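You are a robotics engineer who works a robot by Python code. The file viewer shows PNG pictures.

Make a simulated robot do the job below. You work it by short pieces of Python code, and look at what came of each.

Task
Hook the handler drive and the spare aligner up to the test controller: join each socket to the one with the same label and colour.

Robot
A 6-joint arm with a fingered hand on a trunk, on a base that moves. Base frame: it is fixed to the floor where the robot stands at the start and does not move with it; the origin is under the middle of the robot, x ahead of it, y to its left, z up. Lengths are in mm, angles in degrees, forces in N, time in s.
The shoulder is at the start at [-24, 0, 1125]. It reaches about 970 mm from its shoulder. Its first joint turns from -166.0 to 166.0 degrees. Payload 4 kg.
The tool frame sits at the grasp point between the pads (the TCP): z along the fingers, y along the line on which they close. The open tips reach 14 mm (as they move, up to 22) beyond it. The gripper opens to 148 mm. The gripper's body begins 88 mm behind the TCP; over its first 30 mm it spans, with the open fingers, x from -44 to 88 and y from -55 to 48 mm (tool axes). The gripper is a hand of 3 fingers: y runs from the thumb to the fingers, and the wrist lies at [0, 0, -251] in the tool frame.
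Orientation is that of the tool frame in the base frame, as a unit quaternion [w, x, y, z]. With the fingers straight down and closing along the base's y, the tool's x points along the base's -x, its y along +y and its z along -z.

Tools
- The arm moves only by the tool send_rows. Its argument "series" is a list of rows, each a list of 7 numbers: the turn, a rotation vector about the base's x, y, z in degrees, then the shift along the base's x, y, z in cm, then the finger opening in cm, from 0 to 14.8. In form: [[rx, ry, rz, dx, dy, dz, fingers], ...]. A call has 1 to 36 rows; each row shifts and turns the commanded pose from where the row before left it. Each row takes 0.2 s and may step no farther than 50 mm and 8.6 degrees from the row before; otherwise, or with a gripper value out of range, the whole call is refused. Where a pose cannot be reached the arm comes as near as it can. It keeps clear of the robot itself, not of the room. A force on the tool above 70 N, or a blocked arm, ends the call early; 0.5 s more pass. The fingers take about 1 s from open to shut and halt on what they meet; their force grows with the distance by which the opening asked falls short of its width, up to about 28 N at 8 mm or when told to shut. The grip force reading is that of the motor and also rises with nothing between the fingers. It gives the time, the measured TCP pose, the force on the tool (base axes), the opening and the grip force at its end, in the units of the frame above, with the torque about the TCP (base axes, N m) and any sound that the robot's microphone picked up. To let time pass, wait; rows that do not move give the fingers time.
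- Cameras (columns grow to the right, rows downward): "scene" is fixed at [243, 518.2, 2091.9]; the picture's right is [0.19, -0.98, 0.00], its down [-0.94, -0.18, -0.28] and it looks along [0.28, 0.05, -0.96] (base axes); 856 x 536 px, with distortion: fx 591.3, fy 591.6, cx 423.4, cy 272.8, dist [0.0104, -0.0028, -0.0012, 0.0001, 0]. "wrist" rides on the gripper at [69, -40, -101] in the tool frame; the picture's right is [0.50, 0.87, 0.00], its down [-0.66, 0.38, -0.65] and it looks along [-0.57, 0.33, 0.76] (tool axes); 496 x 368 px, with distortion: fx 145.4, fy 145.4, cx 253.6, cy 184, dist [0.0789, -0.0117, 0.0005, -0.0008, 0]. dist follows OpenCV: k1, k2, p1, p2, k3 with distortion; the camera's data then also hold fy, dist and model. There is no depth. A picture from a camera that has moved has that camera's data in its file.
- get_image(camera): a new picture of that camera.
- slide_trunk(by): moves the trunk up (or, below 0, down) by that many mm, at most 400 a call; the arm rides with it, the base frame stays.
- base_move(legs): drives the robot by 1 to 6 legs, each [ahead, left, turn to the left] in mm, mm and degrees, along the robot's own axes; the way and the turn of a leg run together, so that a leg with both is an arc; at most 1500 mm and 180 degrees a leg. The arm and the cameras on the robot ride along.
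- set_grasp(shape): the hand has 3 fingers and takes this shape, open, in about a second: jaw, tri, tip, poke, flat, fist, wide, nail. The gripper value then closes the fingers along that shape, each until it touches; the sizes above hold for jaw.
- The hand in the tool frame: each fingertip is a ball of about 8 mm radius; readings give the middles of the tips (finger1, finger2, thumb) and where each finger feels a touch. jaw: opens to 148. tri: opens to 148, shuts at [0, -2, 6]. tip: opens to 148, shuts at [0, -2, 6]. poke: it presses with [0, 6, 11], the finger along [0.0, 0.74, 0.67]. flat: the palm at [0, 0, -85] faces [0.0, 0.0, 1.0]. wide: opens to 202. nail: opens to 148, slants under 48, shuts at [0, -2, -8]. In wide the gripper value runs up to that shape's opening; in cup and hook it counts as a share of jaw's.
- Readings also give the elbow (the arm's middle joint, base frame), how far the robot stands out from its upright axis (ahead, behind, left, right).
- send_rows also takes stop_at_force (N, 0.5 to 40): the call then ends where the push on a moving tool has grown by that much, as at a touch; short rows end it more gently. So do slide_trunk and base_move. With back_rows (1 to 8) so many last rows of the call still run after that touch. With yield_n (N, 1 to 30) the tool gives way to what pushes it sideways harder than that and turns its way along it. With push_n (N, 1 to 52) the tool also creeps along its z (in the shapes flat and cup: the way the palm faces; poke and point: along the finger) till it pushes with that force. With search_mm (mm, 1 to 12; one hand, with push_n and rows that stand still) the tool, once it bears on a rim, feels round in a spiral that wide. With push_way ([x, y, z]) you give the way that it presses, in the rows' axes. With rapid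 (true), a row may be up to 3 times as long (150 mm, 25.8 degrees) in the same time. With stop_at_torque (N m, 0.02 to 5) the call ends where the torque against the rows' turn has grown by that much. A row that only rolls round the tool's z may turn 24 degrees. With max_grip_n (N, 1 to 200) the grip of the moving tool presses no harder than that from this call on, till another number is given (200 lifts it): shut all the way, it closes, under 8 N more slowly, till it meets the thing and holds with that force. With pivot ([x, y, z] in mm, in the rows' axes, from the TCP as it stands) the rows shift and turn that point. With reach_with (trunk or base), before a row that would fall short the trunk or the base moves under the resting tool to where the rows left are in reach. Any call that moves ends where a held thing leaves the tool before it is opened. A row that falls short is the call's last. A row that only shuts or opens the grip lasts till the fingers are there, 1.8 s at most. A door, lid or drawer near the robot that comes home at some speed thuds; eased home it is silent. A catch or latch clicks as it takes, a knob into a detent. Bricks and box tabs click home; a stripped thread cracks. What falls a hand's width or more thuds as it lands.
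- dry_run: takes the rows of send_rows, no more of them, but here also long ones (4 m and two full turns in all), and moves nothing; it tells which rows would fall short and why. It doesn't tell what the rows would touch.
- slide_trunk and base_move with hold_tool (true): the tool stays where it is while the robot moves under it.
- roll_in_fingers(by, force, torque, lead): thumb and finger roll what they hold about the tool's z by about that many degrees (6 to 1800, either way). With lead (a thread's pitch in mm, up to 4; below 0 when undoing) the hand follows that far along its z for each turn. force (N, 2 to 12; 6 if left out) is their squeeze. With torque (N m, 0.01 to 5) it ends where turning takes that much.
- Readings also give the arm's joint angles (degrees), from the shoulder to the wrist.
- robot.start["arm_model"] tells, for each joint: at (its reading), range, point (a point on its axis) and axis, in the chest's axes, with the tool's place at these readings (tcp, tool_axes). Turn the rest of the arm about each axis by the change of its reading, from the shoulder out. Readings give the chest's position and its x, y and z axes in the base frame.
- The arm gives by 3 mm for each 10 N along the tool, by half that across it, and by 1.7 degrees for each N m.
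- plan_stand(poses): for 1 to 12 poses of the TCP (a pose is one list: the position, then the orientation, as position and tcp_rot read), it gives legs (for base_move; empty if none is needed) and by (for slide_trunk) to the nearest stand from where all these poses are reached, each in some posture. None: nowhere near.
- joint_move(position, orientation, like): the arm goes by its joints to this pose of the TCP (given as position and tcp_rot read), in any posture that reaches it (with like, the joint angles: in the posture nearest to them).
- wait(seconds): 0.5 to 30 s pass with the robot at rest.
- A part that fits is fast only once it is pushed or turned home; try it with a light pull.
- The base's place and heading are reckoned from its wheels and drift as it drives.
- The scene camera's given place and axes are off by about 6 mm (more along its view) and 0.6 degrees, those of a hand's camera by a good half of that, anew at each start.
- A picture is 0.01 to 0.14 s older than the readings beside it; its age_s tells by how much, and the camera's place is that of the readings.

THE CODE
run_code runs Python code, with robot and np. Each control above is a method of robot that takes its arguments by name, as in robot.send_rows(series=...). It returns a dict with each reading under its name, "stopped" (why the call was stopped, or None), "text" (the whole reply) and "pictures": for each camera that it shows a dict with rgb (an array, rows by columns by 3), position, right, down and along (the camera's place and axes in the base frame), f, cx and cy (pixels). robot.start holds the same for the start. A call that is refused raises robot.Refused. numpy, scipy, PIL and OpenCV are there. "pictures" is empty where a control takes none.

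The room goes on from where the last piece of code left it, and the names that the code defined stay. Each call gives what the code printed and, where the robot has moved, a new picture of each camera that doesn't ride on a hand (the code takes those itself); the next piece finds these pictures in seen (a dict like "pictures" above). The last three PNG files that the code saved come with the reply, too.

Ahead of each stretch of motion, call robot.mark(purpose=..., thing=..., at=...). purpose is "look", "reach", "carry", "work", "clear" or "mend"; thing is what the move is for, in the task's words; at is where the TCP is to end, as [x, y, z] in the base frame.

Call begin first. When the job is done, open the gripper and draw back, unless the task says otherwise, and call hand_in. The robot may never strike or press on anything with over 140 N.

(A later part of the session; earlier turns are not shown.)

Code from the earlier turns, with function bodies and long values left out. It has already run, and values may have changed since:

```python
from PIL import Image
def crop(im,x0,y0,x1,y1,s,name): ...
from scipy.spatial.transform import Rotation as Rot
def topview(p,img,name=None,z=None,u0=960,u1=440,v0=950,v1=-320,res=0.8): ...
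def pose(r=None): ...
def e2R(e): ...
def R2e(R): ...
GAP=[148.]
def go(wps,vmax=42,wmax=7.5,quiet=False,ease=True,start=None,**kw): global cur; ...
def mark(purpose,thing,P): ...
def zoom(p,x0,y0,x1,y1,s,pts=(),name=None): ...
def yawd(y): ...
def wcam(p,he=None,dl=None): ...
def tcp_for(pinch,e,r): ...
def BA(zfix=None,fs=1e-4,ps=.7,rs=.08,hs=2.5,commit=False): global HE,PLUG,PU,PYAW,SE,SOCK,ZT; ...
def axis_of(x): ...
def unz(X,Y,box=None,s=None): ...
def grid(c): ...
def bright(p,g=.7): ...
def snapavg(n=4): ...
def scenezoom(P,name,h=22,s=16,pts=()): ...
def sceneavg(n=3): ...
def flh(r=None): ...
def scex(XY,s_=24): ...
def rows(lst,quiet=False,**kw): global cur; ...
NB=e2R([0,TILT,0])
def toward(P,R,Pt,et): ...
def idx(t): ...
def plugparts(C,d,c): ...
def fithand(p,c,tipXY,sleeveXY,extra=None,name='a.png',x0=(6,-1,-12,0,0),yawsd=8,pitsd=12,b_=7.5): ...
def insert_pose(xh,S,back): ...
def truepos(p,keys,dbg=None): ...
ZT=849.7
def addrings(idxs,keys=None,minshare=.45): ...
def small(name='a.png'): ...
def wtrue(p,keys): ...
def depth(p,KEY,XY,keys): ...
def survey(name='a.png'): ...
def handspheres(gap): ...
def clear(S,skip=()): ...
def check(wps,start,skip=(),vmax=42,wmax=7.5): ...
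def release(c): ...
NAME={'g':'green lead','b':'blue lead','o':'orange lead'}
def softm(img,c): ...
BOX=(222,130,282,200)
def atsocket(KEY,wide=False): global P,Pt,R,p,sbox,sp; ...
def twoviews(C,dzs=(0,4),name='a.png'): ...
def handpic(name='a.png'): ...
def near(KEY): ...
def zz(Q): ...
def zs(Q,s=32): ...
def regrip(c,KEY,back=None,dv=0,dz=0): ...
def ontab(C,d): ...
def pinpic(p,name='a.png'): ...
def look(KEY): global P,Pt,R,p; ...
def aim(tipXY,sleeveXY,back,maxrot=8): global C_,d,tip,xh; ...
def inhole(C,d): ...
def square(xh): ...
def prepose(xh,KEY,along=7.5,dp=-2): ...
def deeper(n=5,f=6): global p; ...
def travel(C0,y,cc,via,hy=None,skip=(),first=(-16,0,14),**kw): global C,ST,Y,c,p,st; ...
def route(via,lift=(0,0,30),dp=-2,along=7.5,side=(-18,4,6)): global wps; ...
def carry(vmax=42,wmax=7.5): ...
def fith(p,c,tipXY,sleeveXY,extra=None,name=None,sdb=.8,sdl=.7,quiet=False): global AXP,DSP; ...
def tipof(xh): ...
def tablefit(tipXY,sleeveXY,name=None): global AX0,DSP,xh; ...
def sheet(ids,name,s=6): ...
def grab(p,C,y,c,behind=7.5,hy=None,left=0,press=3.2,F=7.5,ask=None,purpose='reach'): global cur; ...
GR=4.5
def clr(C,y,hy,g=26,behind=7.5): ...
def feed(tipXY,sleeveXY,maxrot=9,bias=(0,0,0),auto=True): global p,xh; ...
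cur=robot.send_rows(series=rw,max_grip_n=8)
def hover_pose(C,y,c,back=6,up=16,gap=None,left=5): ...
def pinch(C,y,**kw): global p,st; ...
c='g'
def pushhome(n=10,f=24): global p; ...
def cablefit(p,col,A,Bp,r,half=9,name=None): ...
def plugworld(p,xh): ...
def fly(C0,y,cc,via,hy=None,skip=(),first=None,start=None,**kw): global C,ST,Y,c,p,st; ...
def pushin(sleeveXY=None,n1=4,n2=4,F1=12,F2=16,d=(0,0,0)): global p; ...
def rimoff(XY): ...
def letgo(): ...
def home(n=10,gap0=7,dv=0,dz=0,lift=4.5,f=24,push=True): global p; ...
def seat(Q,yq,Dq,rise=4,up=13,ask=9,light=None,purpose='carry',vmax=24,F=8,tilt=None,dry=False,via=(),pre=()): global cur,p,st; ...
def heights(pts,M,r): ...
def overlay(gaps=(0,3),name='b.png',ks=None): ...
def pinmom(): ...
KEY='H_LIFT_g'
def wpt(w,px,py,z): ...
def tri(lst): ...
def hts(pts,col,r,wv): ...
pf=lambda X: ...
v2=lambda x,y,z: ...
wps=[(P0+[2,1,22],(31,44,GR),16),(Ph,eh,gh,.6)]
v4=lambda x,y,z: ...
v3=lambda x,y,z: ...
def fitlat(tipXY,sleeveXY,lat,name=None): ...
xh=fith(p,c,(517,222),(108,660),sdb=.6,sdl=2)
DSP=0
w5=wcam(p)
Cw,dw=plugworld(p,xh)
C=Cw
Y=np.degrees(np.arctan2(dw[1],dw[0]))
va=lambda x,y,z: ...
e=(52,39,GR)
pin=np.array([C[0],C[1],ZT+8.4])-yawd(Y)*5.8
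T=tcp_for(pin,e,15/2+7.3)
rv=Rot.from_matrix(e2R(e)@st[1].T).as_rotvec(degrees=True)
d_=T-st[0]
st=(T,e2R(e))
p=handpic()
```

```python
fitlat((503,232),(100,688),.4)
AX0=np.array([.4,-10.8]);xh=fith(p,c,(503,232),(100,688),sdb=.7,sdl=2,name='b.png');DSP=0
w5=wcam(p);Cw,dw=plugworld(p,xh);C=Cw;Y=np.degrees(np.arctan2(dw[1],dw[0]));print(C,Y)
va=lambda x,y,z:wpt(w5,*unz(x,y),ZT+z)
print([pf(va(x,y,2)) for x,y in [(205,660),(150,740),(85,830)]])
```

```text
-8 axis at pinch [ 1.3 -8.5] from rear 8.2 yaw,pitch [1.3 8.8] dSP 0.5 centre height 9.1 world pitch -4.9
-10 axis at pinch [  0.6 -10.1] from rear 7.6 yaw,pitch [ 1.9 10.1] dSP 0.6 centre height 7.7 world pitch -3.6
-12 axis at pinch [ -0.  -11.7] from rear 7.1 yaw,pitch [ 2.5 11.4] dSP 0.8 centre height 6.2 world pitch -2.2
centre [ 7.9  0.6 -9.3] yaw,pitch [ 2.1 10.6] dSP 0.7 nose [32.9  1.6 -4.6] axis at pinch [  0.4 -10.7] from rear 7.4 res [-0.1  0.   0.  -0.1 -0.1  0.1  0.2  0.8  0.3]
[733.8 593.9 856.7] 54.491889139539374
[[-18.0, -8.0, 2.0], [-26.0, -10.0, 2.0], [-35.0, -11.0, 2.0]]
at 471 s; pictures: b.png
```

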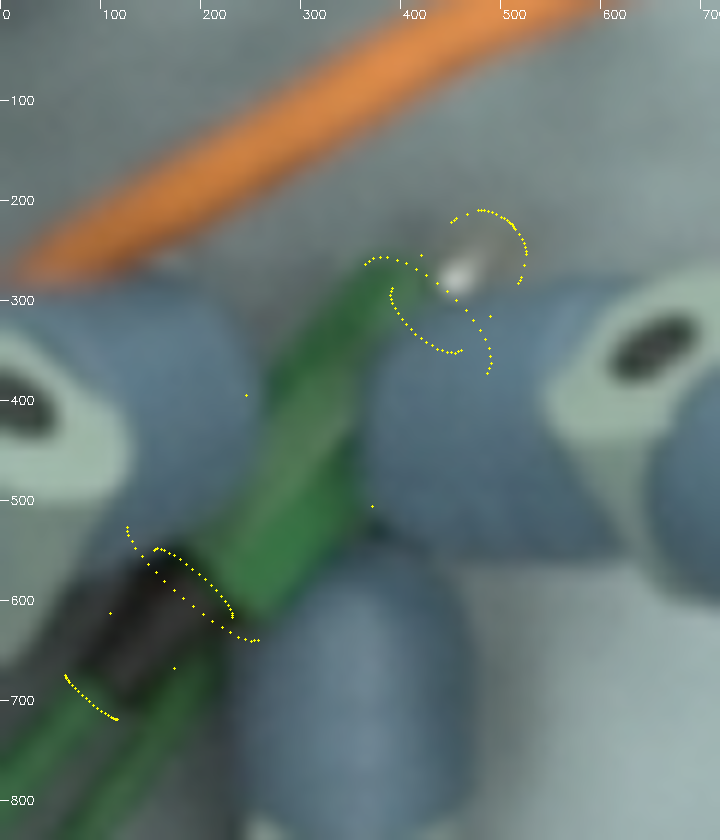

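```python
Q=(C-5*yawd(Y)-8*yawd(Y+90))[:2];print(Q)
seat(Q,50,4,up=9,tilt=46,vmax=12,purpose='mend')
```

```text
[737.4 585.2]
[737.5 583.3 866.1] [47.5 46.   4.5] 6 (np.float64(18.0), np.float64(0.0), np.float64(21.0), array([-20.,  39., 113., -46., -28.,  84.])) {'panel': 125, 'table': 1, 'plugs': 77}
t 472.8 P [735.6 586.6 868.3] F [0.8 1.9 3.7] T [0.02, 0.02, -0.01] gap 16.5 gf 0.1 stop None 
  tips [[12.9, 7.4, 4.6], [-11.8, 9.0, 5.6], [0.7, -15.7, 4.9]] q [-20.3, 39.9, 0.0, 113.5, -44.9, -29.5, 82.7] {'touch': [None, [-12.2, 5.3, 7.2], [-3.9, -14.0, 10.6]], "joints allow a turn about the tool's z of": [90.0, -250.0]}
tips flh [array([12.6,  0. ,  9.1]), array([  1. , -13.7,  -7.9]), array([-0.4, 13.9, -8.7])] touch [None, array([  1. , -10.7, -10.7]), array([  2.2,  10.2, -14.7])]
at 473 s; pictures: scene, a.png
```

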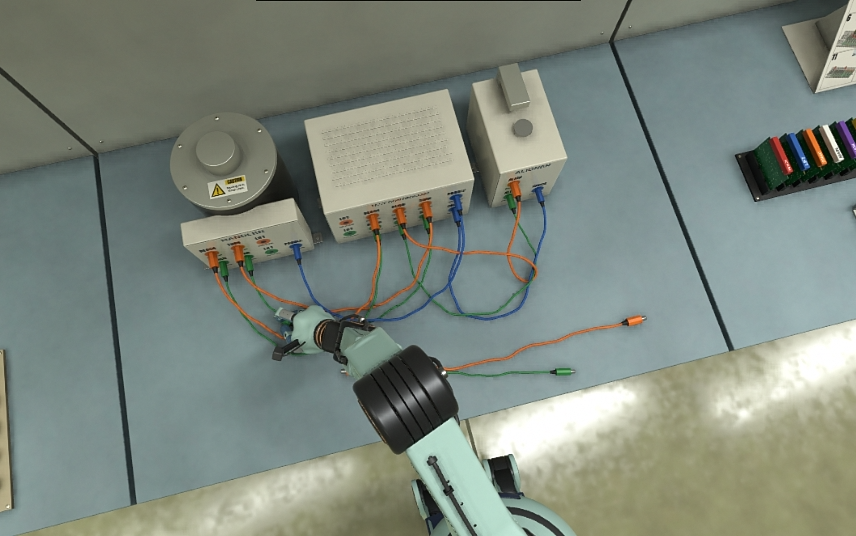

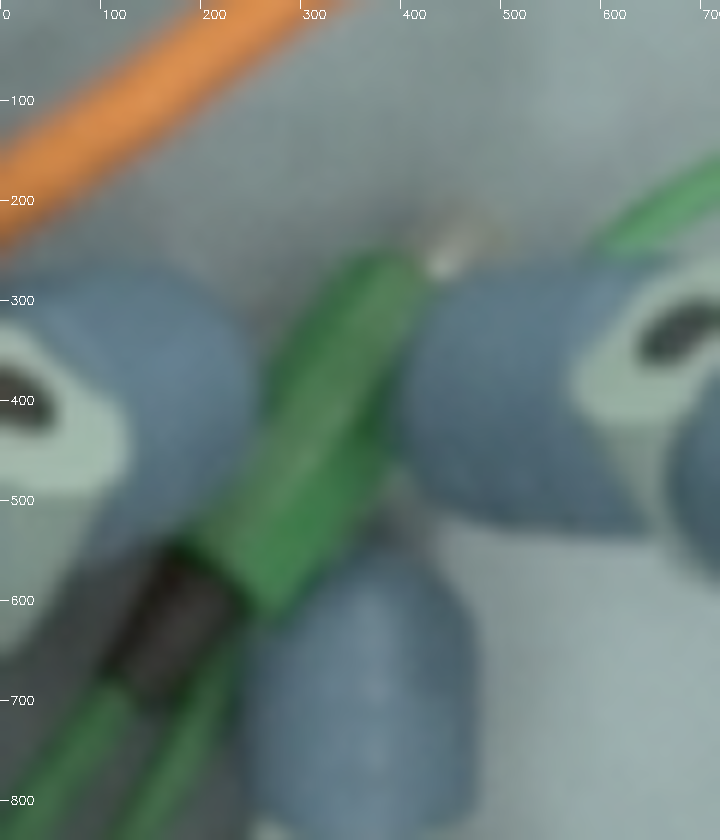

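```python
fitlat((485,226),(122,688),.1)
AX0=np.array([.1,-10.5]);xh=fith(p,c,(485,226),(122,688),sdb=.7,sdl=2,name='b.png');DSP=0
w5=wcam(p);Cw,dw=plugworld(p,xh);C=Cw;Y=np.degrees(np.arctan2(dw[1],dw[0]));print(C,Y)
print([pf(va(x,y,2)) for x,y in [(218,660),(185,735),(135,830),(620,240),(715,178)]])
```

```text
-8 axis at pinch [ 1.  -8.5] from rear 7.3 yaw,pitch [2.1 4.2] dSP 0.3 centre height 9.9 world pitch -2.2
-10 axis at pinch [  0.3 -10.1] from rear 6.7 yaw,pitch [2.6 5.3] dSP 0.3 centre height 8.4 world pitch -0.9
-12 axis at pinch [ -0.4 -11.7] from rear 6.0 yaw,pitch [3.2 6.5] dSP 0.4 centre height 7.0 world pitch 0.3
centre [ 8.8  0.5 -9.7] yaw,pitch [2.8 5.6] dSP 0.4 nose [33.8  1.7 -7.2] axis at pinch [  0.1 -10.5] from rear 6.5 res [-0.   0.   0.  -0.   0.   0.   0.3  0.4  0.2]
[740.4 592.4 857.8] 50.30302111580143
[[-17.0, -9.0, 2.0], [-24.0, -10.0, 2.0], [-32.0, -12.0, 2.0], [40.0, -15.0, 2.0], [54.0, -19.0, 2.0]]
at 473 s; pictures: b.png
```

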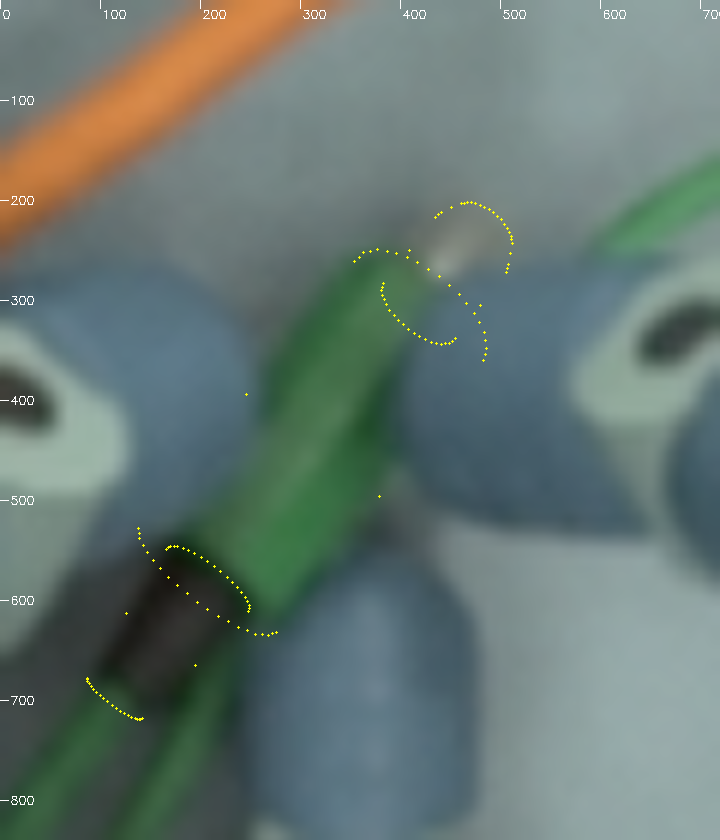

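```python
print('rest',[pf(v4(x,y,2)) for x,y in [(540,330),(440,385),(400,405),(360,440),(320,490),(280,545)]])
print(st[0],pose()[0])
```

```text
rest [[42.0, -18.0, 2.0], [12.0, -12.0, 2.0], [1.0, -10.0, 2.0], [-11.0, -10.0, 2.0], [-26.0, -14.0, 2.0], [-41.0, -18.0, 2.0]]
[737.5 583.3 866.1] [735.6 586.6 868.3]
at 473 s; pictures: none, as the robot has not moved
```

```python
Q=(C-5.8*yawd(Y)-11.3*yawd(Y+90))[:2];print(Q)
seat(Q,48,4,up=12,tilt=48,vmax=14,purpose='mend',pre=[(0,9),(0,9)])
```

```text
[745.4 580.8]
[745.  578.9 866.1] [45.2 48.   4.5] 8 (np.float64(5.0), np.float64(0.0), np.float64(29.0), array([-20.,  40., 114., -41., -31.,  80.])) {'panel': 117, 'table': 2, 'plugs': 73}
t 475.1 P [743.8 579.4 868. ] F [0.3 0.3 4.4] T [0.01, -0.0, 0.04] gap 15.0 gf 0.0 stop None 
  tips [[12.9, 7.6, 5.7], [-12.1, 9.5, 5.7], [0.4, -14.7, 5.2]] q [-19.6, 40.5, 0.0, 113.9, -40.5, -31.9, 79.6] {'touch': [None, [-13.6, 6.3, 7.9], [-4.0, -13.5, 10.7]], "joints allow a turn about the tool's z of": [90.0, -250.0]}
tips flh [array([13.6, -0.1,  8.5]), array([  1.1, -14.3,  -8. ]), array([-0.1, 12.9, -8.7])] touch [None, array([  1.1, -12.3, -11.6]), array([  2.4,   9.7, -14.6])]
at 475 s; pictures: scene, a.png
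```

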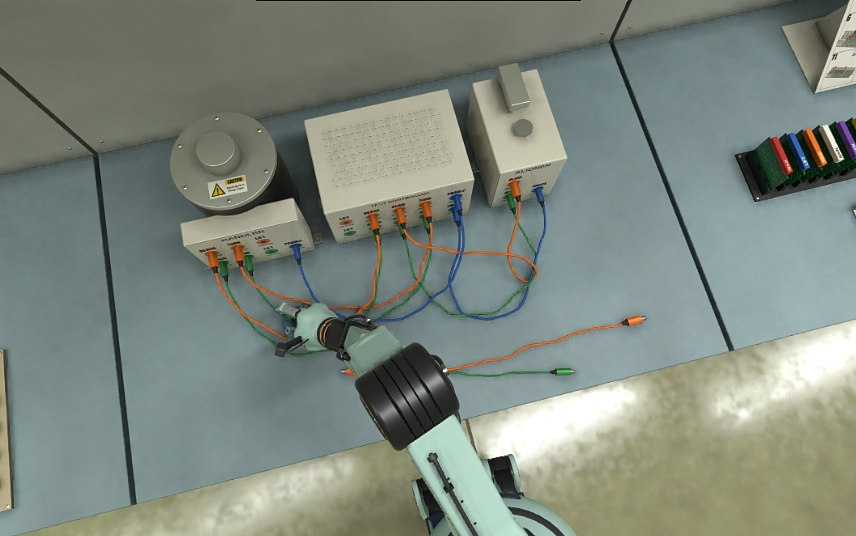

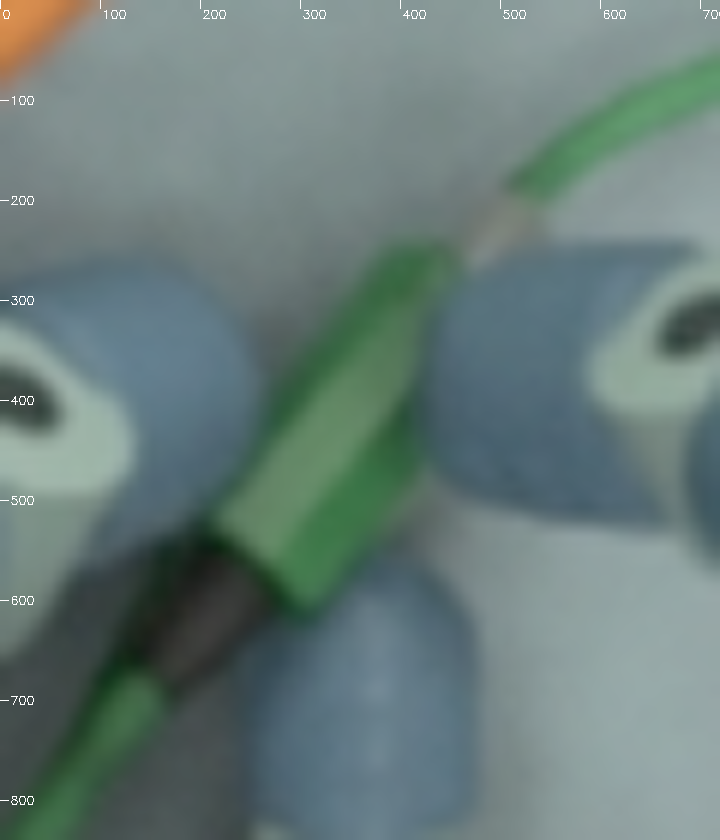

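```python
fitlat((525,213),(152,682),-.7)
AX0=np.array([-.7,-8.5]);xh=fith(p,c,(525,213),(152,682),sdb=.7,sdl=2,name='b.png');DSP=0
```

```text
-8 axis at pinch [-0.5 -8.1] from rear 5.2 yaw,pitch [3.4 7.6] dSP 0.5 centre height 10.3 world pitch 3.2
-10 axis at pinch [-1.2 -9.7] from rear 4.6 yaw,pitch [3.9 8.8] dSP 0.6 centre height 8.9 world pitch 4.5
-12 axis at pinch [ -1.8 -11.3] from rear 4.1 yaw,pitch [ 4.4 10. ] dSP 0.7 centre height 7.6 world pitch 5.7
centre [10.2 -0.  -7.1] yaw,pitch [3.5 7.9] dSP 0.5 nose [35.3  1.5 -3.7] axis at pinch [-0.6 -8.5] from rear 5.1 res [-0.   0.1  0.1 -0.   0.1 -0.   0.4  0.6  0.3]
at 475 s; pictures: b.png
```

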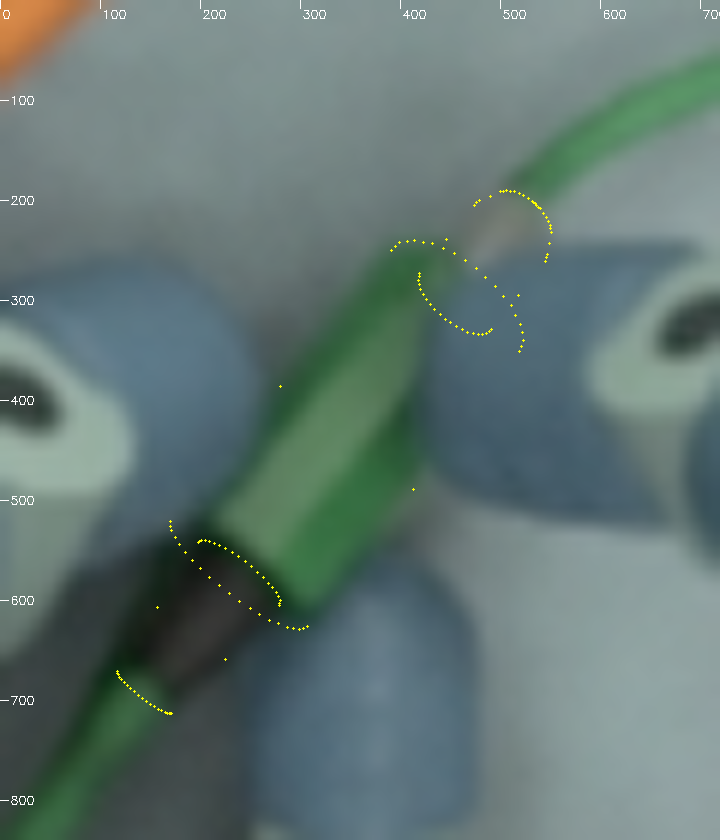

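```python
Cw,dw=plugworld(p,xh);f_=np.r_[dw[:2]/np.linalg.norm(dw[:2]),0]
rows([([0,0,2.2],21),(f_*4.2+[0,0,.3],21),([0,0,-2.3],21),([0,0,0],9.5),([0,0,0],9.5)],max_grip_n=8);st=(st[0]+f_*4.2+[0,0,.2],st[1]);p=handpic()
```

```text
t 477.2 P [746.6 582.7 868.1] F [-0.9  0.3  4.3] T [0.04, -0.04, -0.01] gap 14.2 gf 8.5 stop None 
  tips [[10.6, 6.7, 4.9], [-9.8, 8.3, 4.1], [-0.6, -14.3, 6.2]] q [-19.9, 40.7, 0.0, 113.2, -40.6, -31.5, 80.0] {'mean force': [-0.67, 0.03, 4.36], 'touch': [[9.1, 3.2, 12.7], [-7.3, 3.6, 3.6], [-0.9, -9.3, 4.6]], "joints allow a turn about the tool's z of": [90.0, -250.0]}
tips flh [array([11.5, -0.5,  7.1]), array([  0.7, -12.1,  -5.9]), array([ 0.3, 12.1, -9.9])] touch [array([15.8,  1.8, -0.1]), array([ 0.2, -6.8, -5.8]), array([ 0.4,  7.6, -7.1])]
at 477 s; pictures: scene, a.png
```

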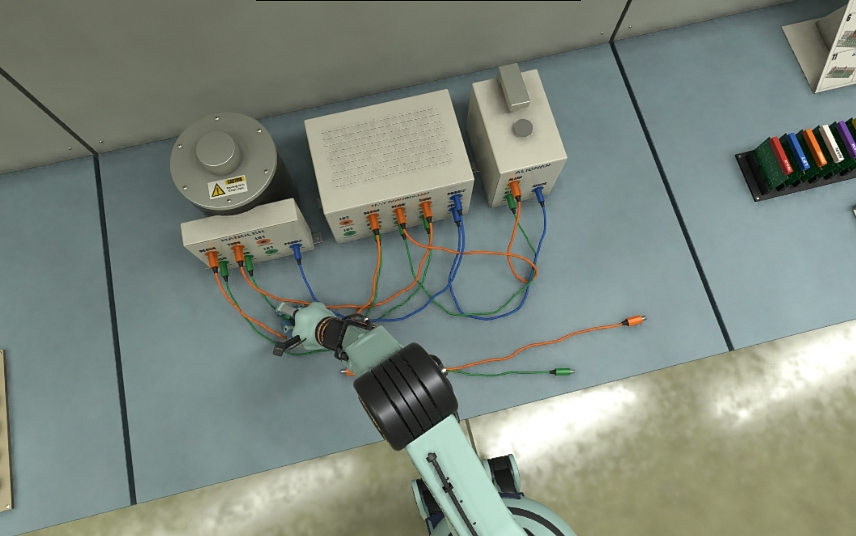

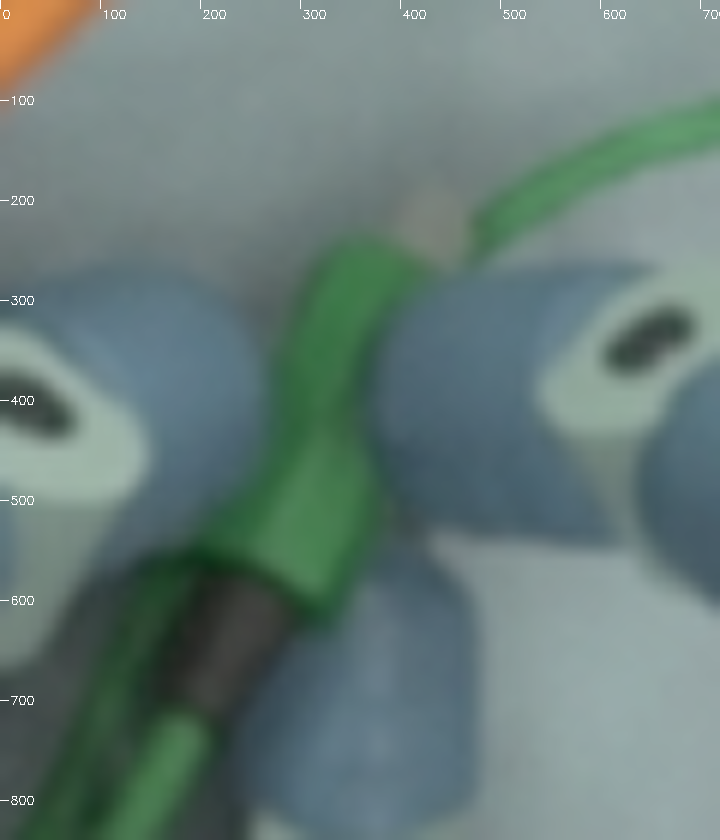

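```python
fitlat((447,203),(187,715),0.2)
AX0=np.array([.2,-7]);xh=fith(p,c,(447,203),(187,715),sdb=.8,sdl=2,name='b.png');DSP=0
```

```text
-8 axis at pinch [-0.3 -7.6] from rear 6.6 yaw,pitch [ 8.7 -3.4] dSP 0.3 centre height 10.4 world pitch -7.1
-10 axis at pinch [-1.  -9.1] from rear 6.0 yaw,pitch [ 9.2 -2.3] dSP 0.4 centre height 9.0 world pitch -6.1
-12 axis at pinch [ -1.8 -10.5] from rear 5.4 yaw,pitch [ 9.7 -1.3] dSP 0.4 centre height 7.6 world pitch -5.0
centre [ 8.4  1.3 -7.4] yaw,pitch [ 8.5 -3.9] dSP 0.3 nose [33.2  4.9 -9.1] axis at pinch [ 0.  -6.9] from rear 6.9 res [-0.   0.  -0.1 -0.1 -0.2  0.2  0.8 -0.3  0.1]
at 477 s; pictures: b.png
```

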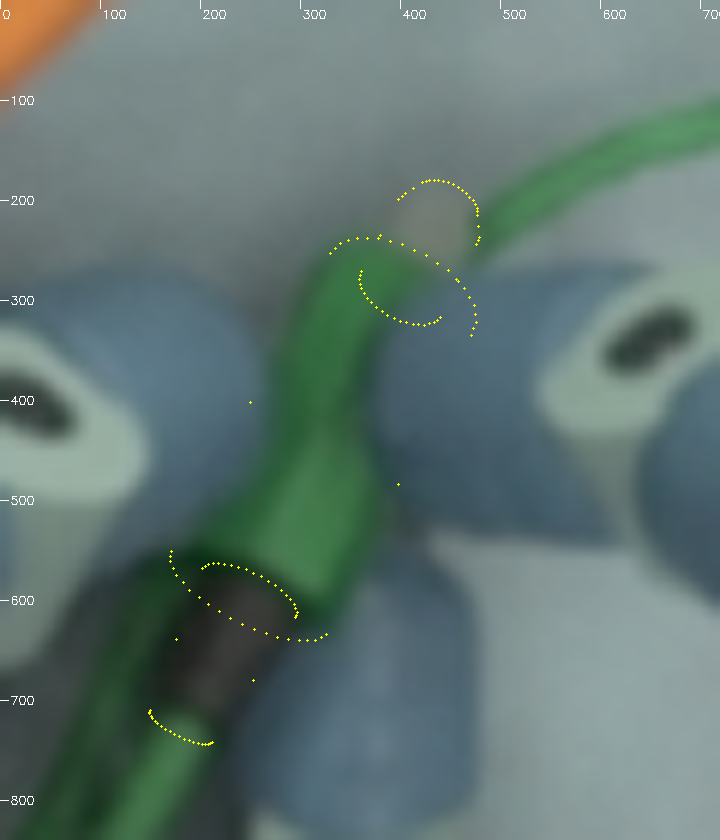

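```python
p=snapavg();crop(p['rgb'],150,80,400,330,4,'w.png');sc=sceneavg()
topview(sc,sc['rgb'],'s.png',z=ZT+25,u0=890,u1=600,v0=720,v1=380,res=.33);
```

```text
at 477 s; pictures: w.png, s.png
```

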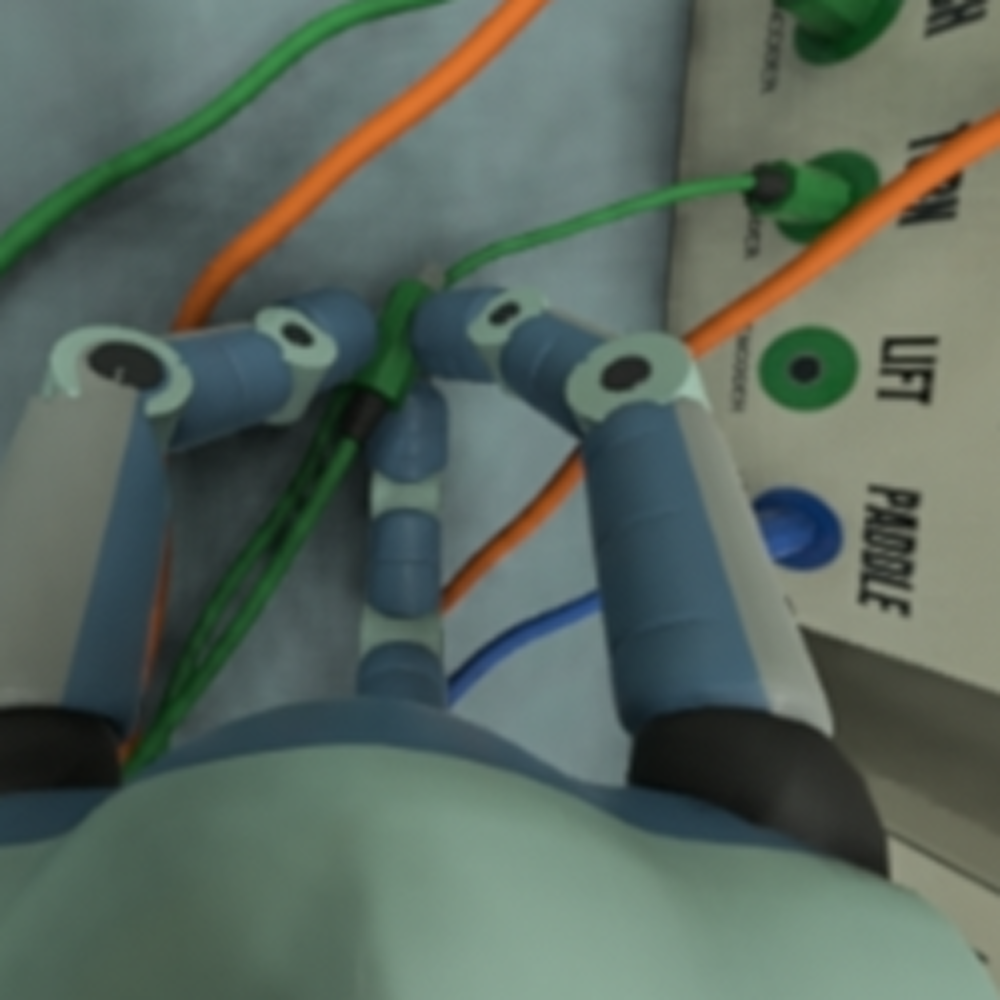

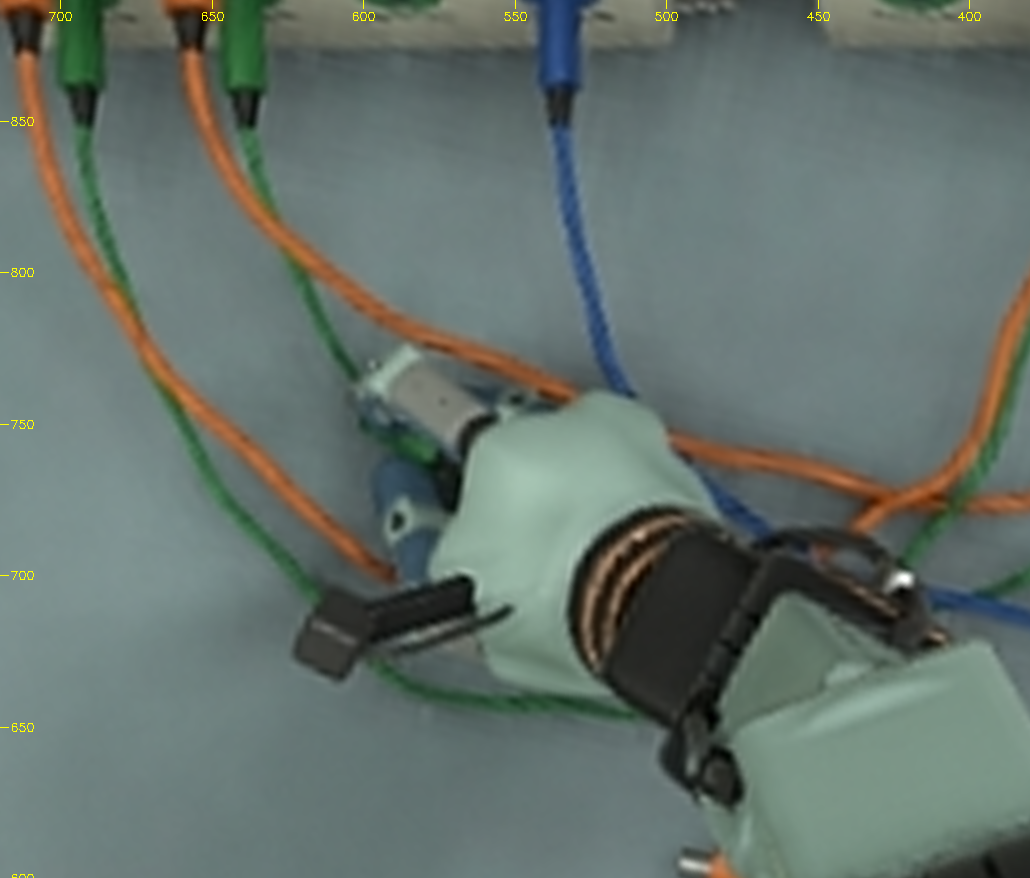

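```python
mark('carry',NAME[c],SOCK[KEY]+[-43,0,9])
rows([([-.5,0,5],9.5),([-1,0,7],9.5),([-.5,0,4],9.5)],max_grip_n=8);st=(st[0]+[-2,0,16],st[1]);p=handpic()
```

```text
t 478.2 P [745.9 583.8 882. ] F [-1.4 -0.4 -1.5] T [0.0, 0.0, 0.02] gap 12.0 gf 5.5 stop None 
  tips [[7.3, 5.3, 3.4], [-9.2, 7.3, 5.1], [-0.6, -14.3, 6.2]] q [-20.1, 38.5, 0.0, 114.1, -41.9, -30.2, 81.7] {'touch': [[2.1, 3.1, 8.2], [-8.4, 4.3, 5.2], [-1.8, -9.1, 7.0]], "joints allow a turn about the tool's z of": [90.0, -250.0]}
tips flh [array([ 8.1, -0.9,  5.1]), array([  1.5, -10.9,  -6.5]), array([ 0.3, 12.1, -9.9])] touch [array([ 8.6, -1.6, -2.2]), array([ 1.1, -7.9, -7.2]), array([ 1.9,  7. , -9.1])]
at 478 s; pictures: scene, a.png
```

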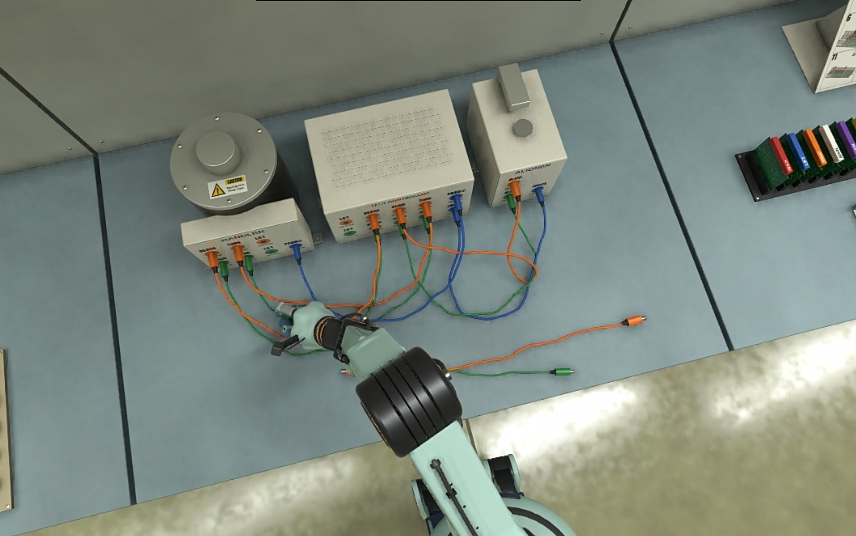

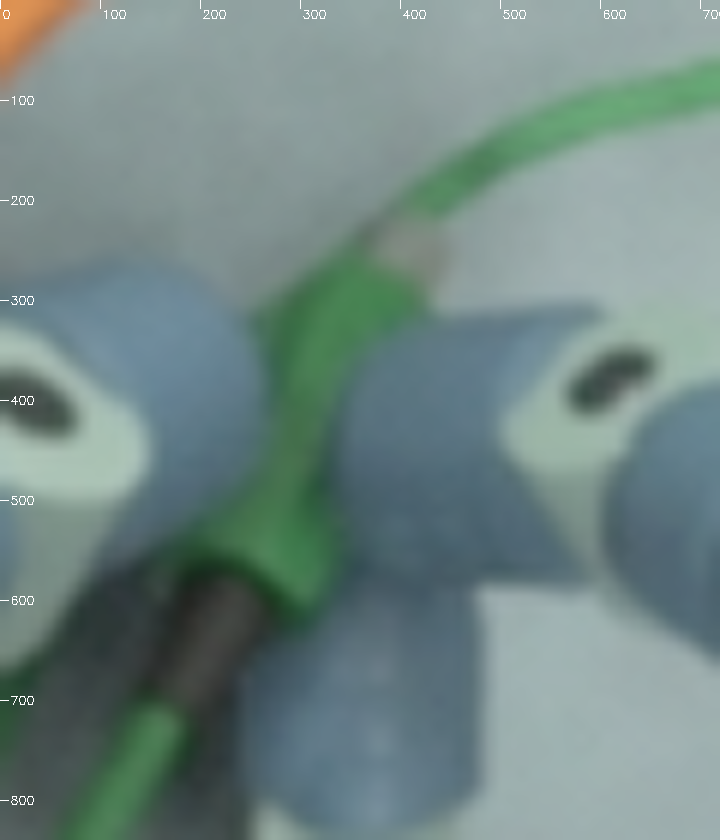

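```python
fitlat((425,236),(168,705),-.2)
AX0=np.array([-.2,-8.3]);xh=fith(p,c,(425,236),(168,705),sdb=.8,sdl=2);DSP=0;GAP[0]=9.5
j,cl=route([(752,581,944,22,52),(790,581,941,6,54)],lift=(-1,-1,26),dp=0,side=(-14,-2,11),along=9)
```

```text
-8 axis at pinch [ 0.2 -8.3] from rear 7.4 yaw,pitch [ 3.8 -8. ] dSP -0.1 centre height 21.7 world pitch -12.4
-10 axis at pinch [-0.5 -9.8] from rear 6.7 yaw,pitch [ 4.3 -7. ] dSP -0.0 centre height 20.2 world pitch -11.5
-12 axis at pinch [ -1.2 -11.3] from rear 6.0 yaw,pitch [ 4.8 -6.1] dSP 0.0 centre height 18.7 world pitch -10.5
centre [ 8.   0.7 -9.6] yaw,pitch [ 3.9 -7.8] dSP -0.1 nose [ 32.5   2.3 -13. ] axis at pinch [ 0.2 -8.6] from rear 7.3 res [ 0.1  0.   0.1  0.1  0.4 -0.3  0.4 -0.6 -0. ]
[840.8 588.2 912.8] [-3.8 60.8  0. ]
11 rows; joint step,err,min q5,q 23.0 0.0 26.0 [-37.  48.  97.  59. -45.  28.] {'panel': 23, 'table': 25, 'plugs': 6}
at 478 s; pictures: none, as the robot has not moved
```

```python
go(wps,30,6.5,start=st,max_grip_n=8);flh();look(KEY)
```

```text
t 481.1 P [838.5 588.5 914.8] F [-0.7  0.1 -0.9] T [0.0, 0.0, 0.02] gap 9.5 gf 1.5 stop None 
  tips [[6.0, 4.1, 3.4], [-11.4, 9.0, 6.1], [-0.6, -14.3, 6.2]] q [-36.7, 47.3, 0.0, 97.1, 58.7, -44.7, 28.5] {'touch': [[-0.5, 1.8, 7.6], [-8.0, 3.6, 6.4], [-1.5, -9.0, 7.1]], "joints allow a turn about the tool's z of": [140.0, -200.0]}
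tips flh [array([ 7.1, -0.6,  3.7]), array([  1.6, -13.5,  -8. ]), array([ 0.3, 12.1, -9.9])] touch [array([ 6.4, -1.8, -4.2]), array([ 2. , -7.1, -7.9]), array([ 2.2,  7. , -8.9])]
true [838.6 587.  914.7] [ 0.2 -0.1  0.6] ['H_LIFT_o'] [ 0. -0.]
at 481 s; pictures: scene, a.png
```

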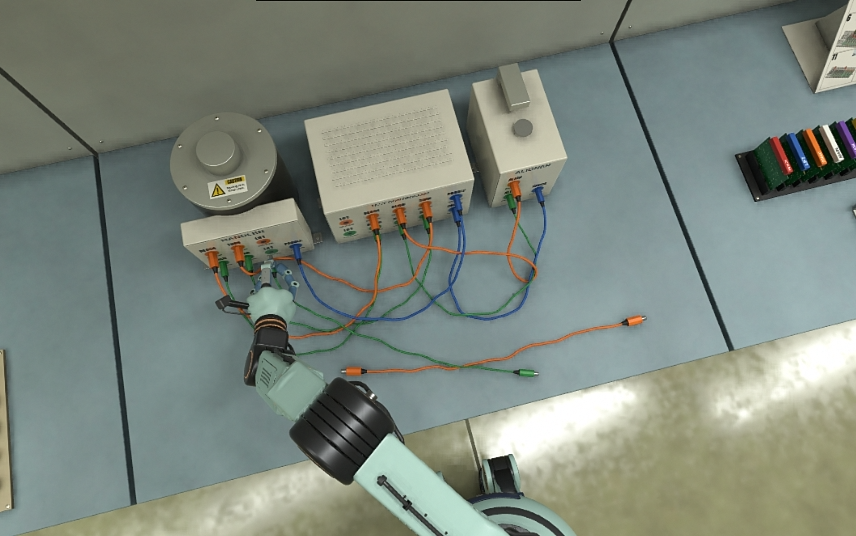

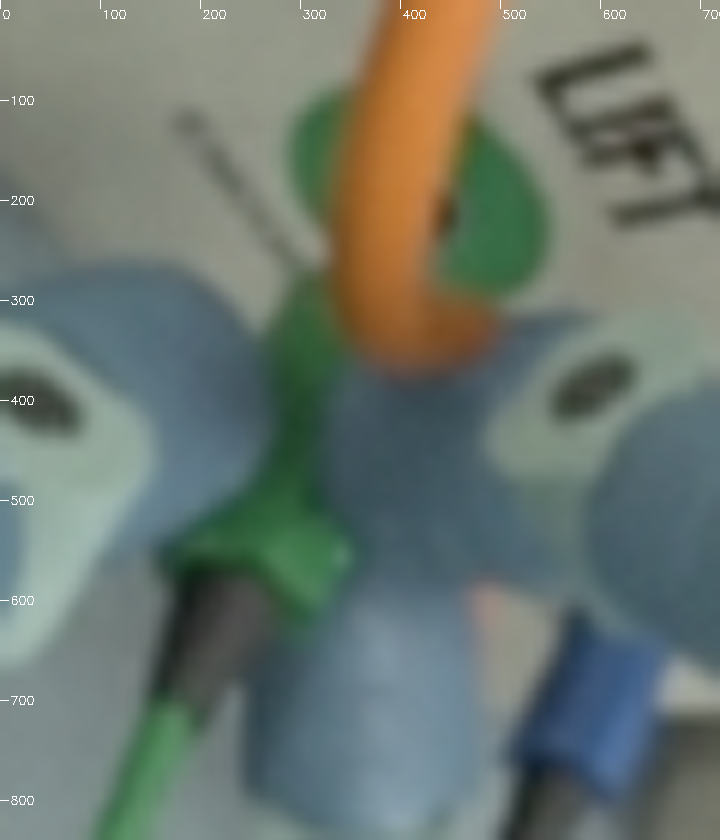

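```python
p=snapavg();crop(p['rgb'],150,20,430,330,3.5,'w.png');sc=sceneavg()
topview(sc,sc['rgb'],'s.png',z=ZT+50,u0=900,u1=600,v0=720,v1=220,res=.4);
```

```text
at 481 s; pictures: w.png, s.png
```

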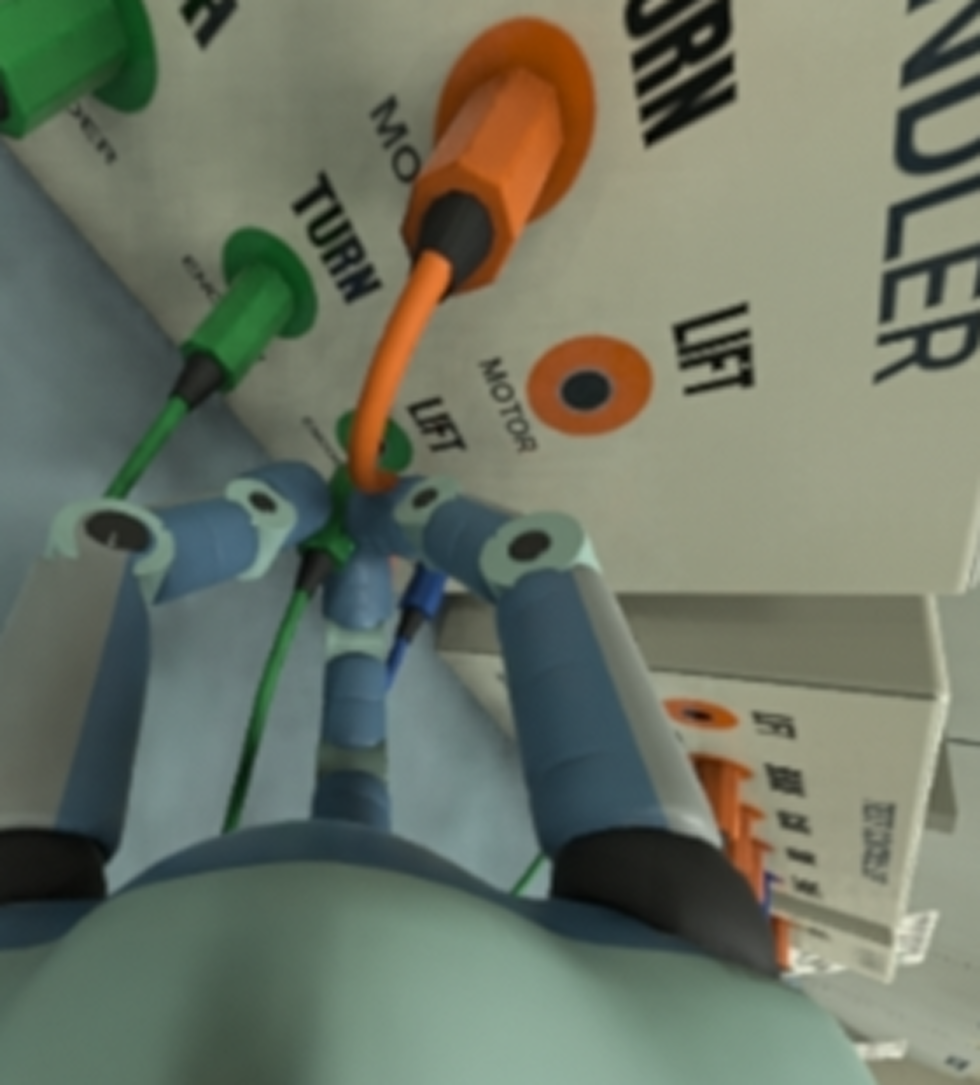

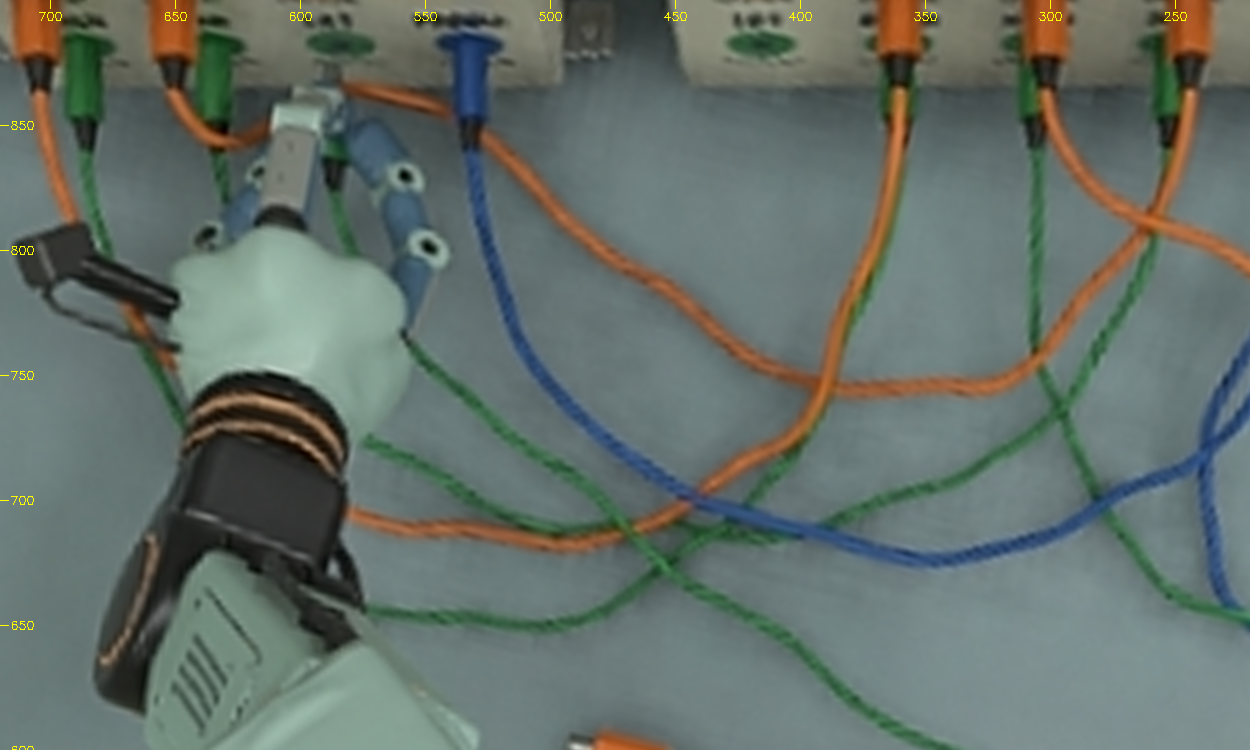

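```python
P,R=pose();ax=np.array([1.,0,0]);rv=ax*(-13)
print(R2e(Rot.from_rotvec(rv,degrees=True).as_matrix()@R),R2e(R))
```

```text
[ -3.6  61.9 -12.7] [-3.5 61.1  0.3]
at 481 s; pictures: none, as the robot has not moved
```

```python
rv=ax*13;e=R2e(Rot.from_rotvec(rv,degrees=True).as_matrix()@R)
for Pq in (P+[0,-2,0],np.array([861,583,908.])):
    x=np.r_[Pq,e,12];print(clear(np.array([x,x]),(KEY,)))
rows([([0,-1,0],9.5,rv/2)]*2,max_grip_n=8);look(KEY)
```

```text
{'panel': 24, 'table': 40, 'plugs': 8}
{'panel': 2, 'table': 33, 'plugs': 3}
t 482.0 P [839.1 587.5 914.7] F [ 0.5  0.4 -0.5] T [0.02, -0.05, 0.02] gap 9.4 gf 2.3 stop None 
  tips [[6.3, 3.4, 3.5], [-11.4, 9.0, 6.1], [-0.6, -14.3, 6.2]] q [-34.1, 45.7, 0.0, 100.8, 46.1, -41.8, 49.2] {'touch': [[0.9, 0.7, 6.6], [-9.2, 3.3, 5.0], [-3.3, -8.8, 7.1]], "joints allow a turn about the tool's z of": [120.0, -220.0]}
tips flh [array([7.1, 0.2, 3.6]), array([  1.6, -13.5,  -8. ]), array([ 0.3, 12.1, -9.9])] touch [array([ 6. , -0.2, -3.1]), array([ 0.2, -7.5, -8.1]), array([  1.3,   6. , -10.1])]
true [838.9 585.  913.9] [ 0.3 -2.1 -0.1] ['H_LIFT_g', 'H_LIFT_o'] [ 0.5  0.2 -0.1 -0. ]
at 482 s; pictures: scene, a.png
```

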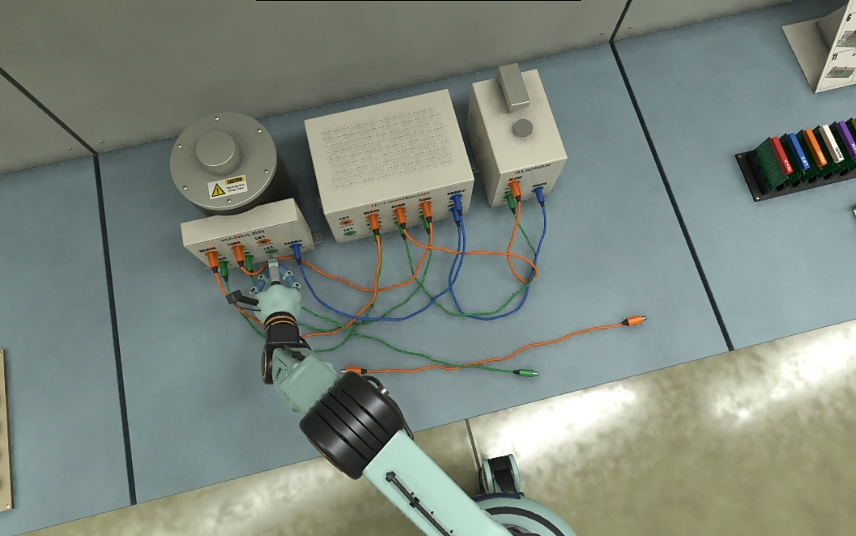

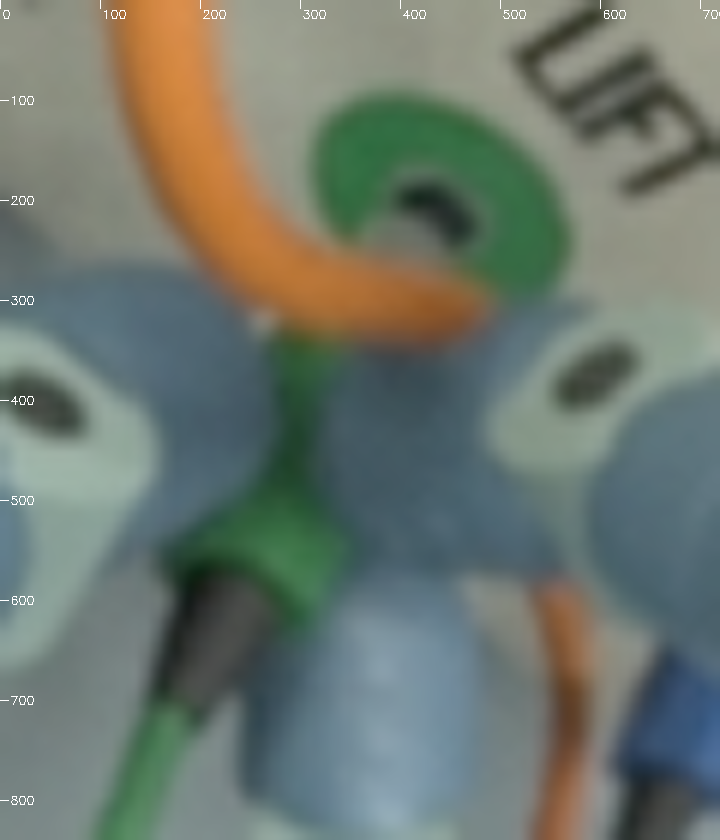

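```python
AX0=np.array([-.5,-9.2]);feed((413,236),(176,706),auto=False)
```

```text
centre [  8.4   0.3 -10.7] yaw,pitch [ 4.7 -9.5] dSP -0.0 nose [ 32.8   2.3 -14.7] axis at pinch [-0.4 -9.3] from rear 6.9 res [ 0.1  0.   0.   0.   0.1 -0.1  0.5 -0.7 -0. ]
tip-S [-7.2  3.2  5. ] dir [1.0, 0.02, -0.03] move [ 5.4 -2.4 -3. ] [ 0. -0. -0.]
t 483.1 P [847.4 584.6 908.3] F [-1.2  0.5  0.5] T [-0.05, -0.03, 0.0] gap 8.2 gf 0.6 stop None 
  tips [[8.4, 4.1, 4.9], [-12.3, 8.6, 6.6], [-0.2, -14.4, 7.6]] q [-33.2, 46.9, 0.0, 99.4, 44.6, -41.2, 50.1] {'touch': [None, [-9.1, 3.4, 5.6], [-3.5, -7.8, 7.6]], "joints allow a turn about the tool's z of": [120.0, -220.0]}
tips flh [array([9.5, 0.6, 4.5]), array([  1.4, -13.6,  -9. ]), array([  1.6,  12.4, -10.5])] touch [None, array([ 0.8, -7.5, -8.3]), array([  1.9,   5. , -10.1])]
at 483 s; pictures: scene, a.png
```

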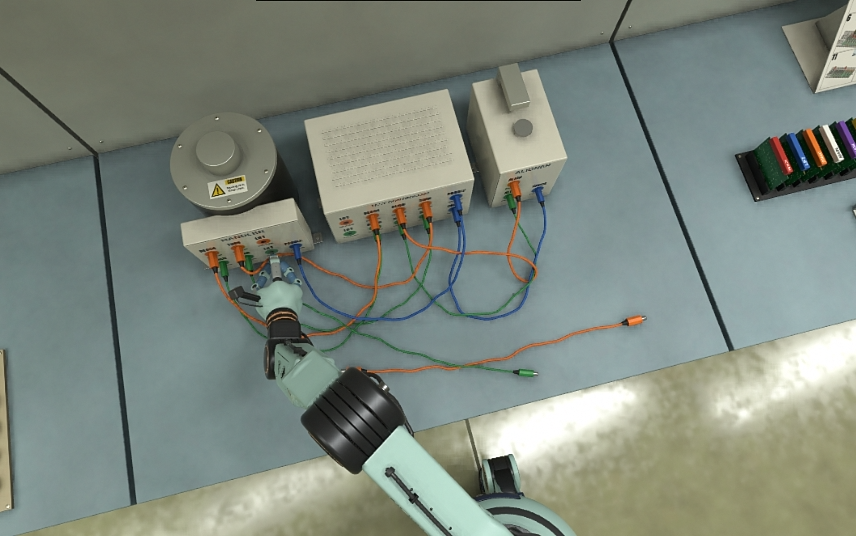

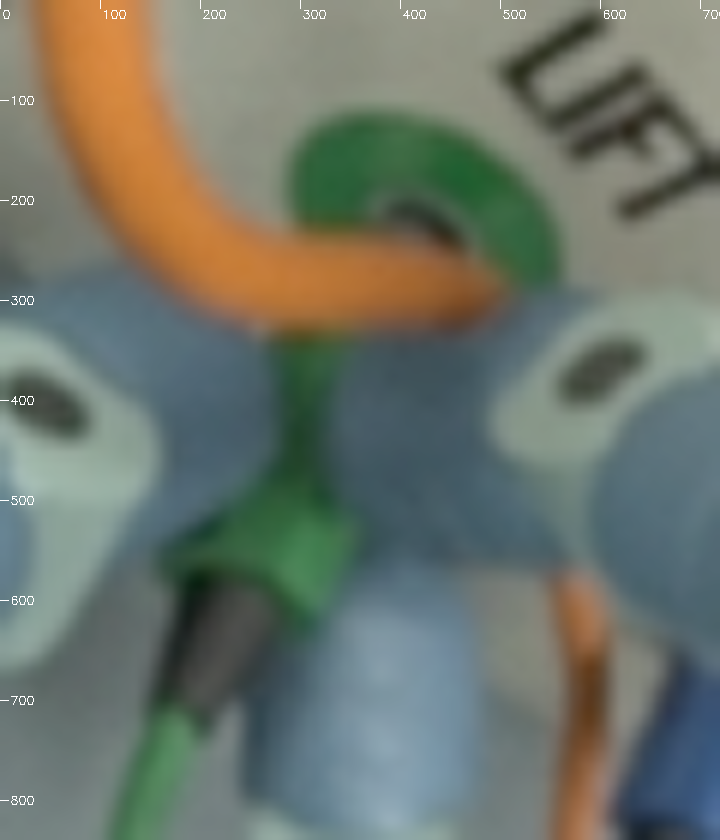

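```python
print(depth(p,KEY,(180,717),[KEY,'H_LIFT_o']),rimoff((408,243)),truepos(p,[KEY,'H_LIFT_o']))
p2=snapavg();Image.fromarray(zoom(bright(p2,.65),BOX[0]+20,BOX[1]+5,BOX[0]+53,BOX[1]+33,24)).save('b.png')
```

```text
(np.float64(10.7), array([-1.4,  0.6])) [-1.9  0.9 -0.1] (array([848. , 582.1, 907.8]), array([-0.2, -1.9, -0.5]), ['H_LIFT_g', 'H_LIFT_o'], array([ 0.3, -0. , -0.1,  0.1]))
at 483 s; pictures: b.png
```

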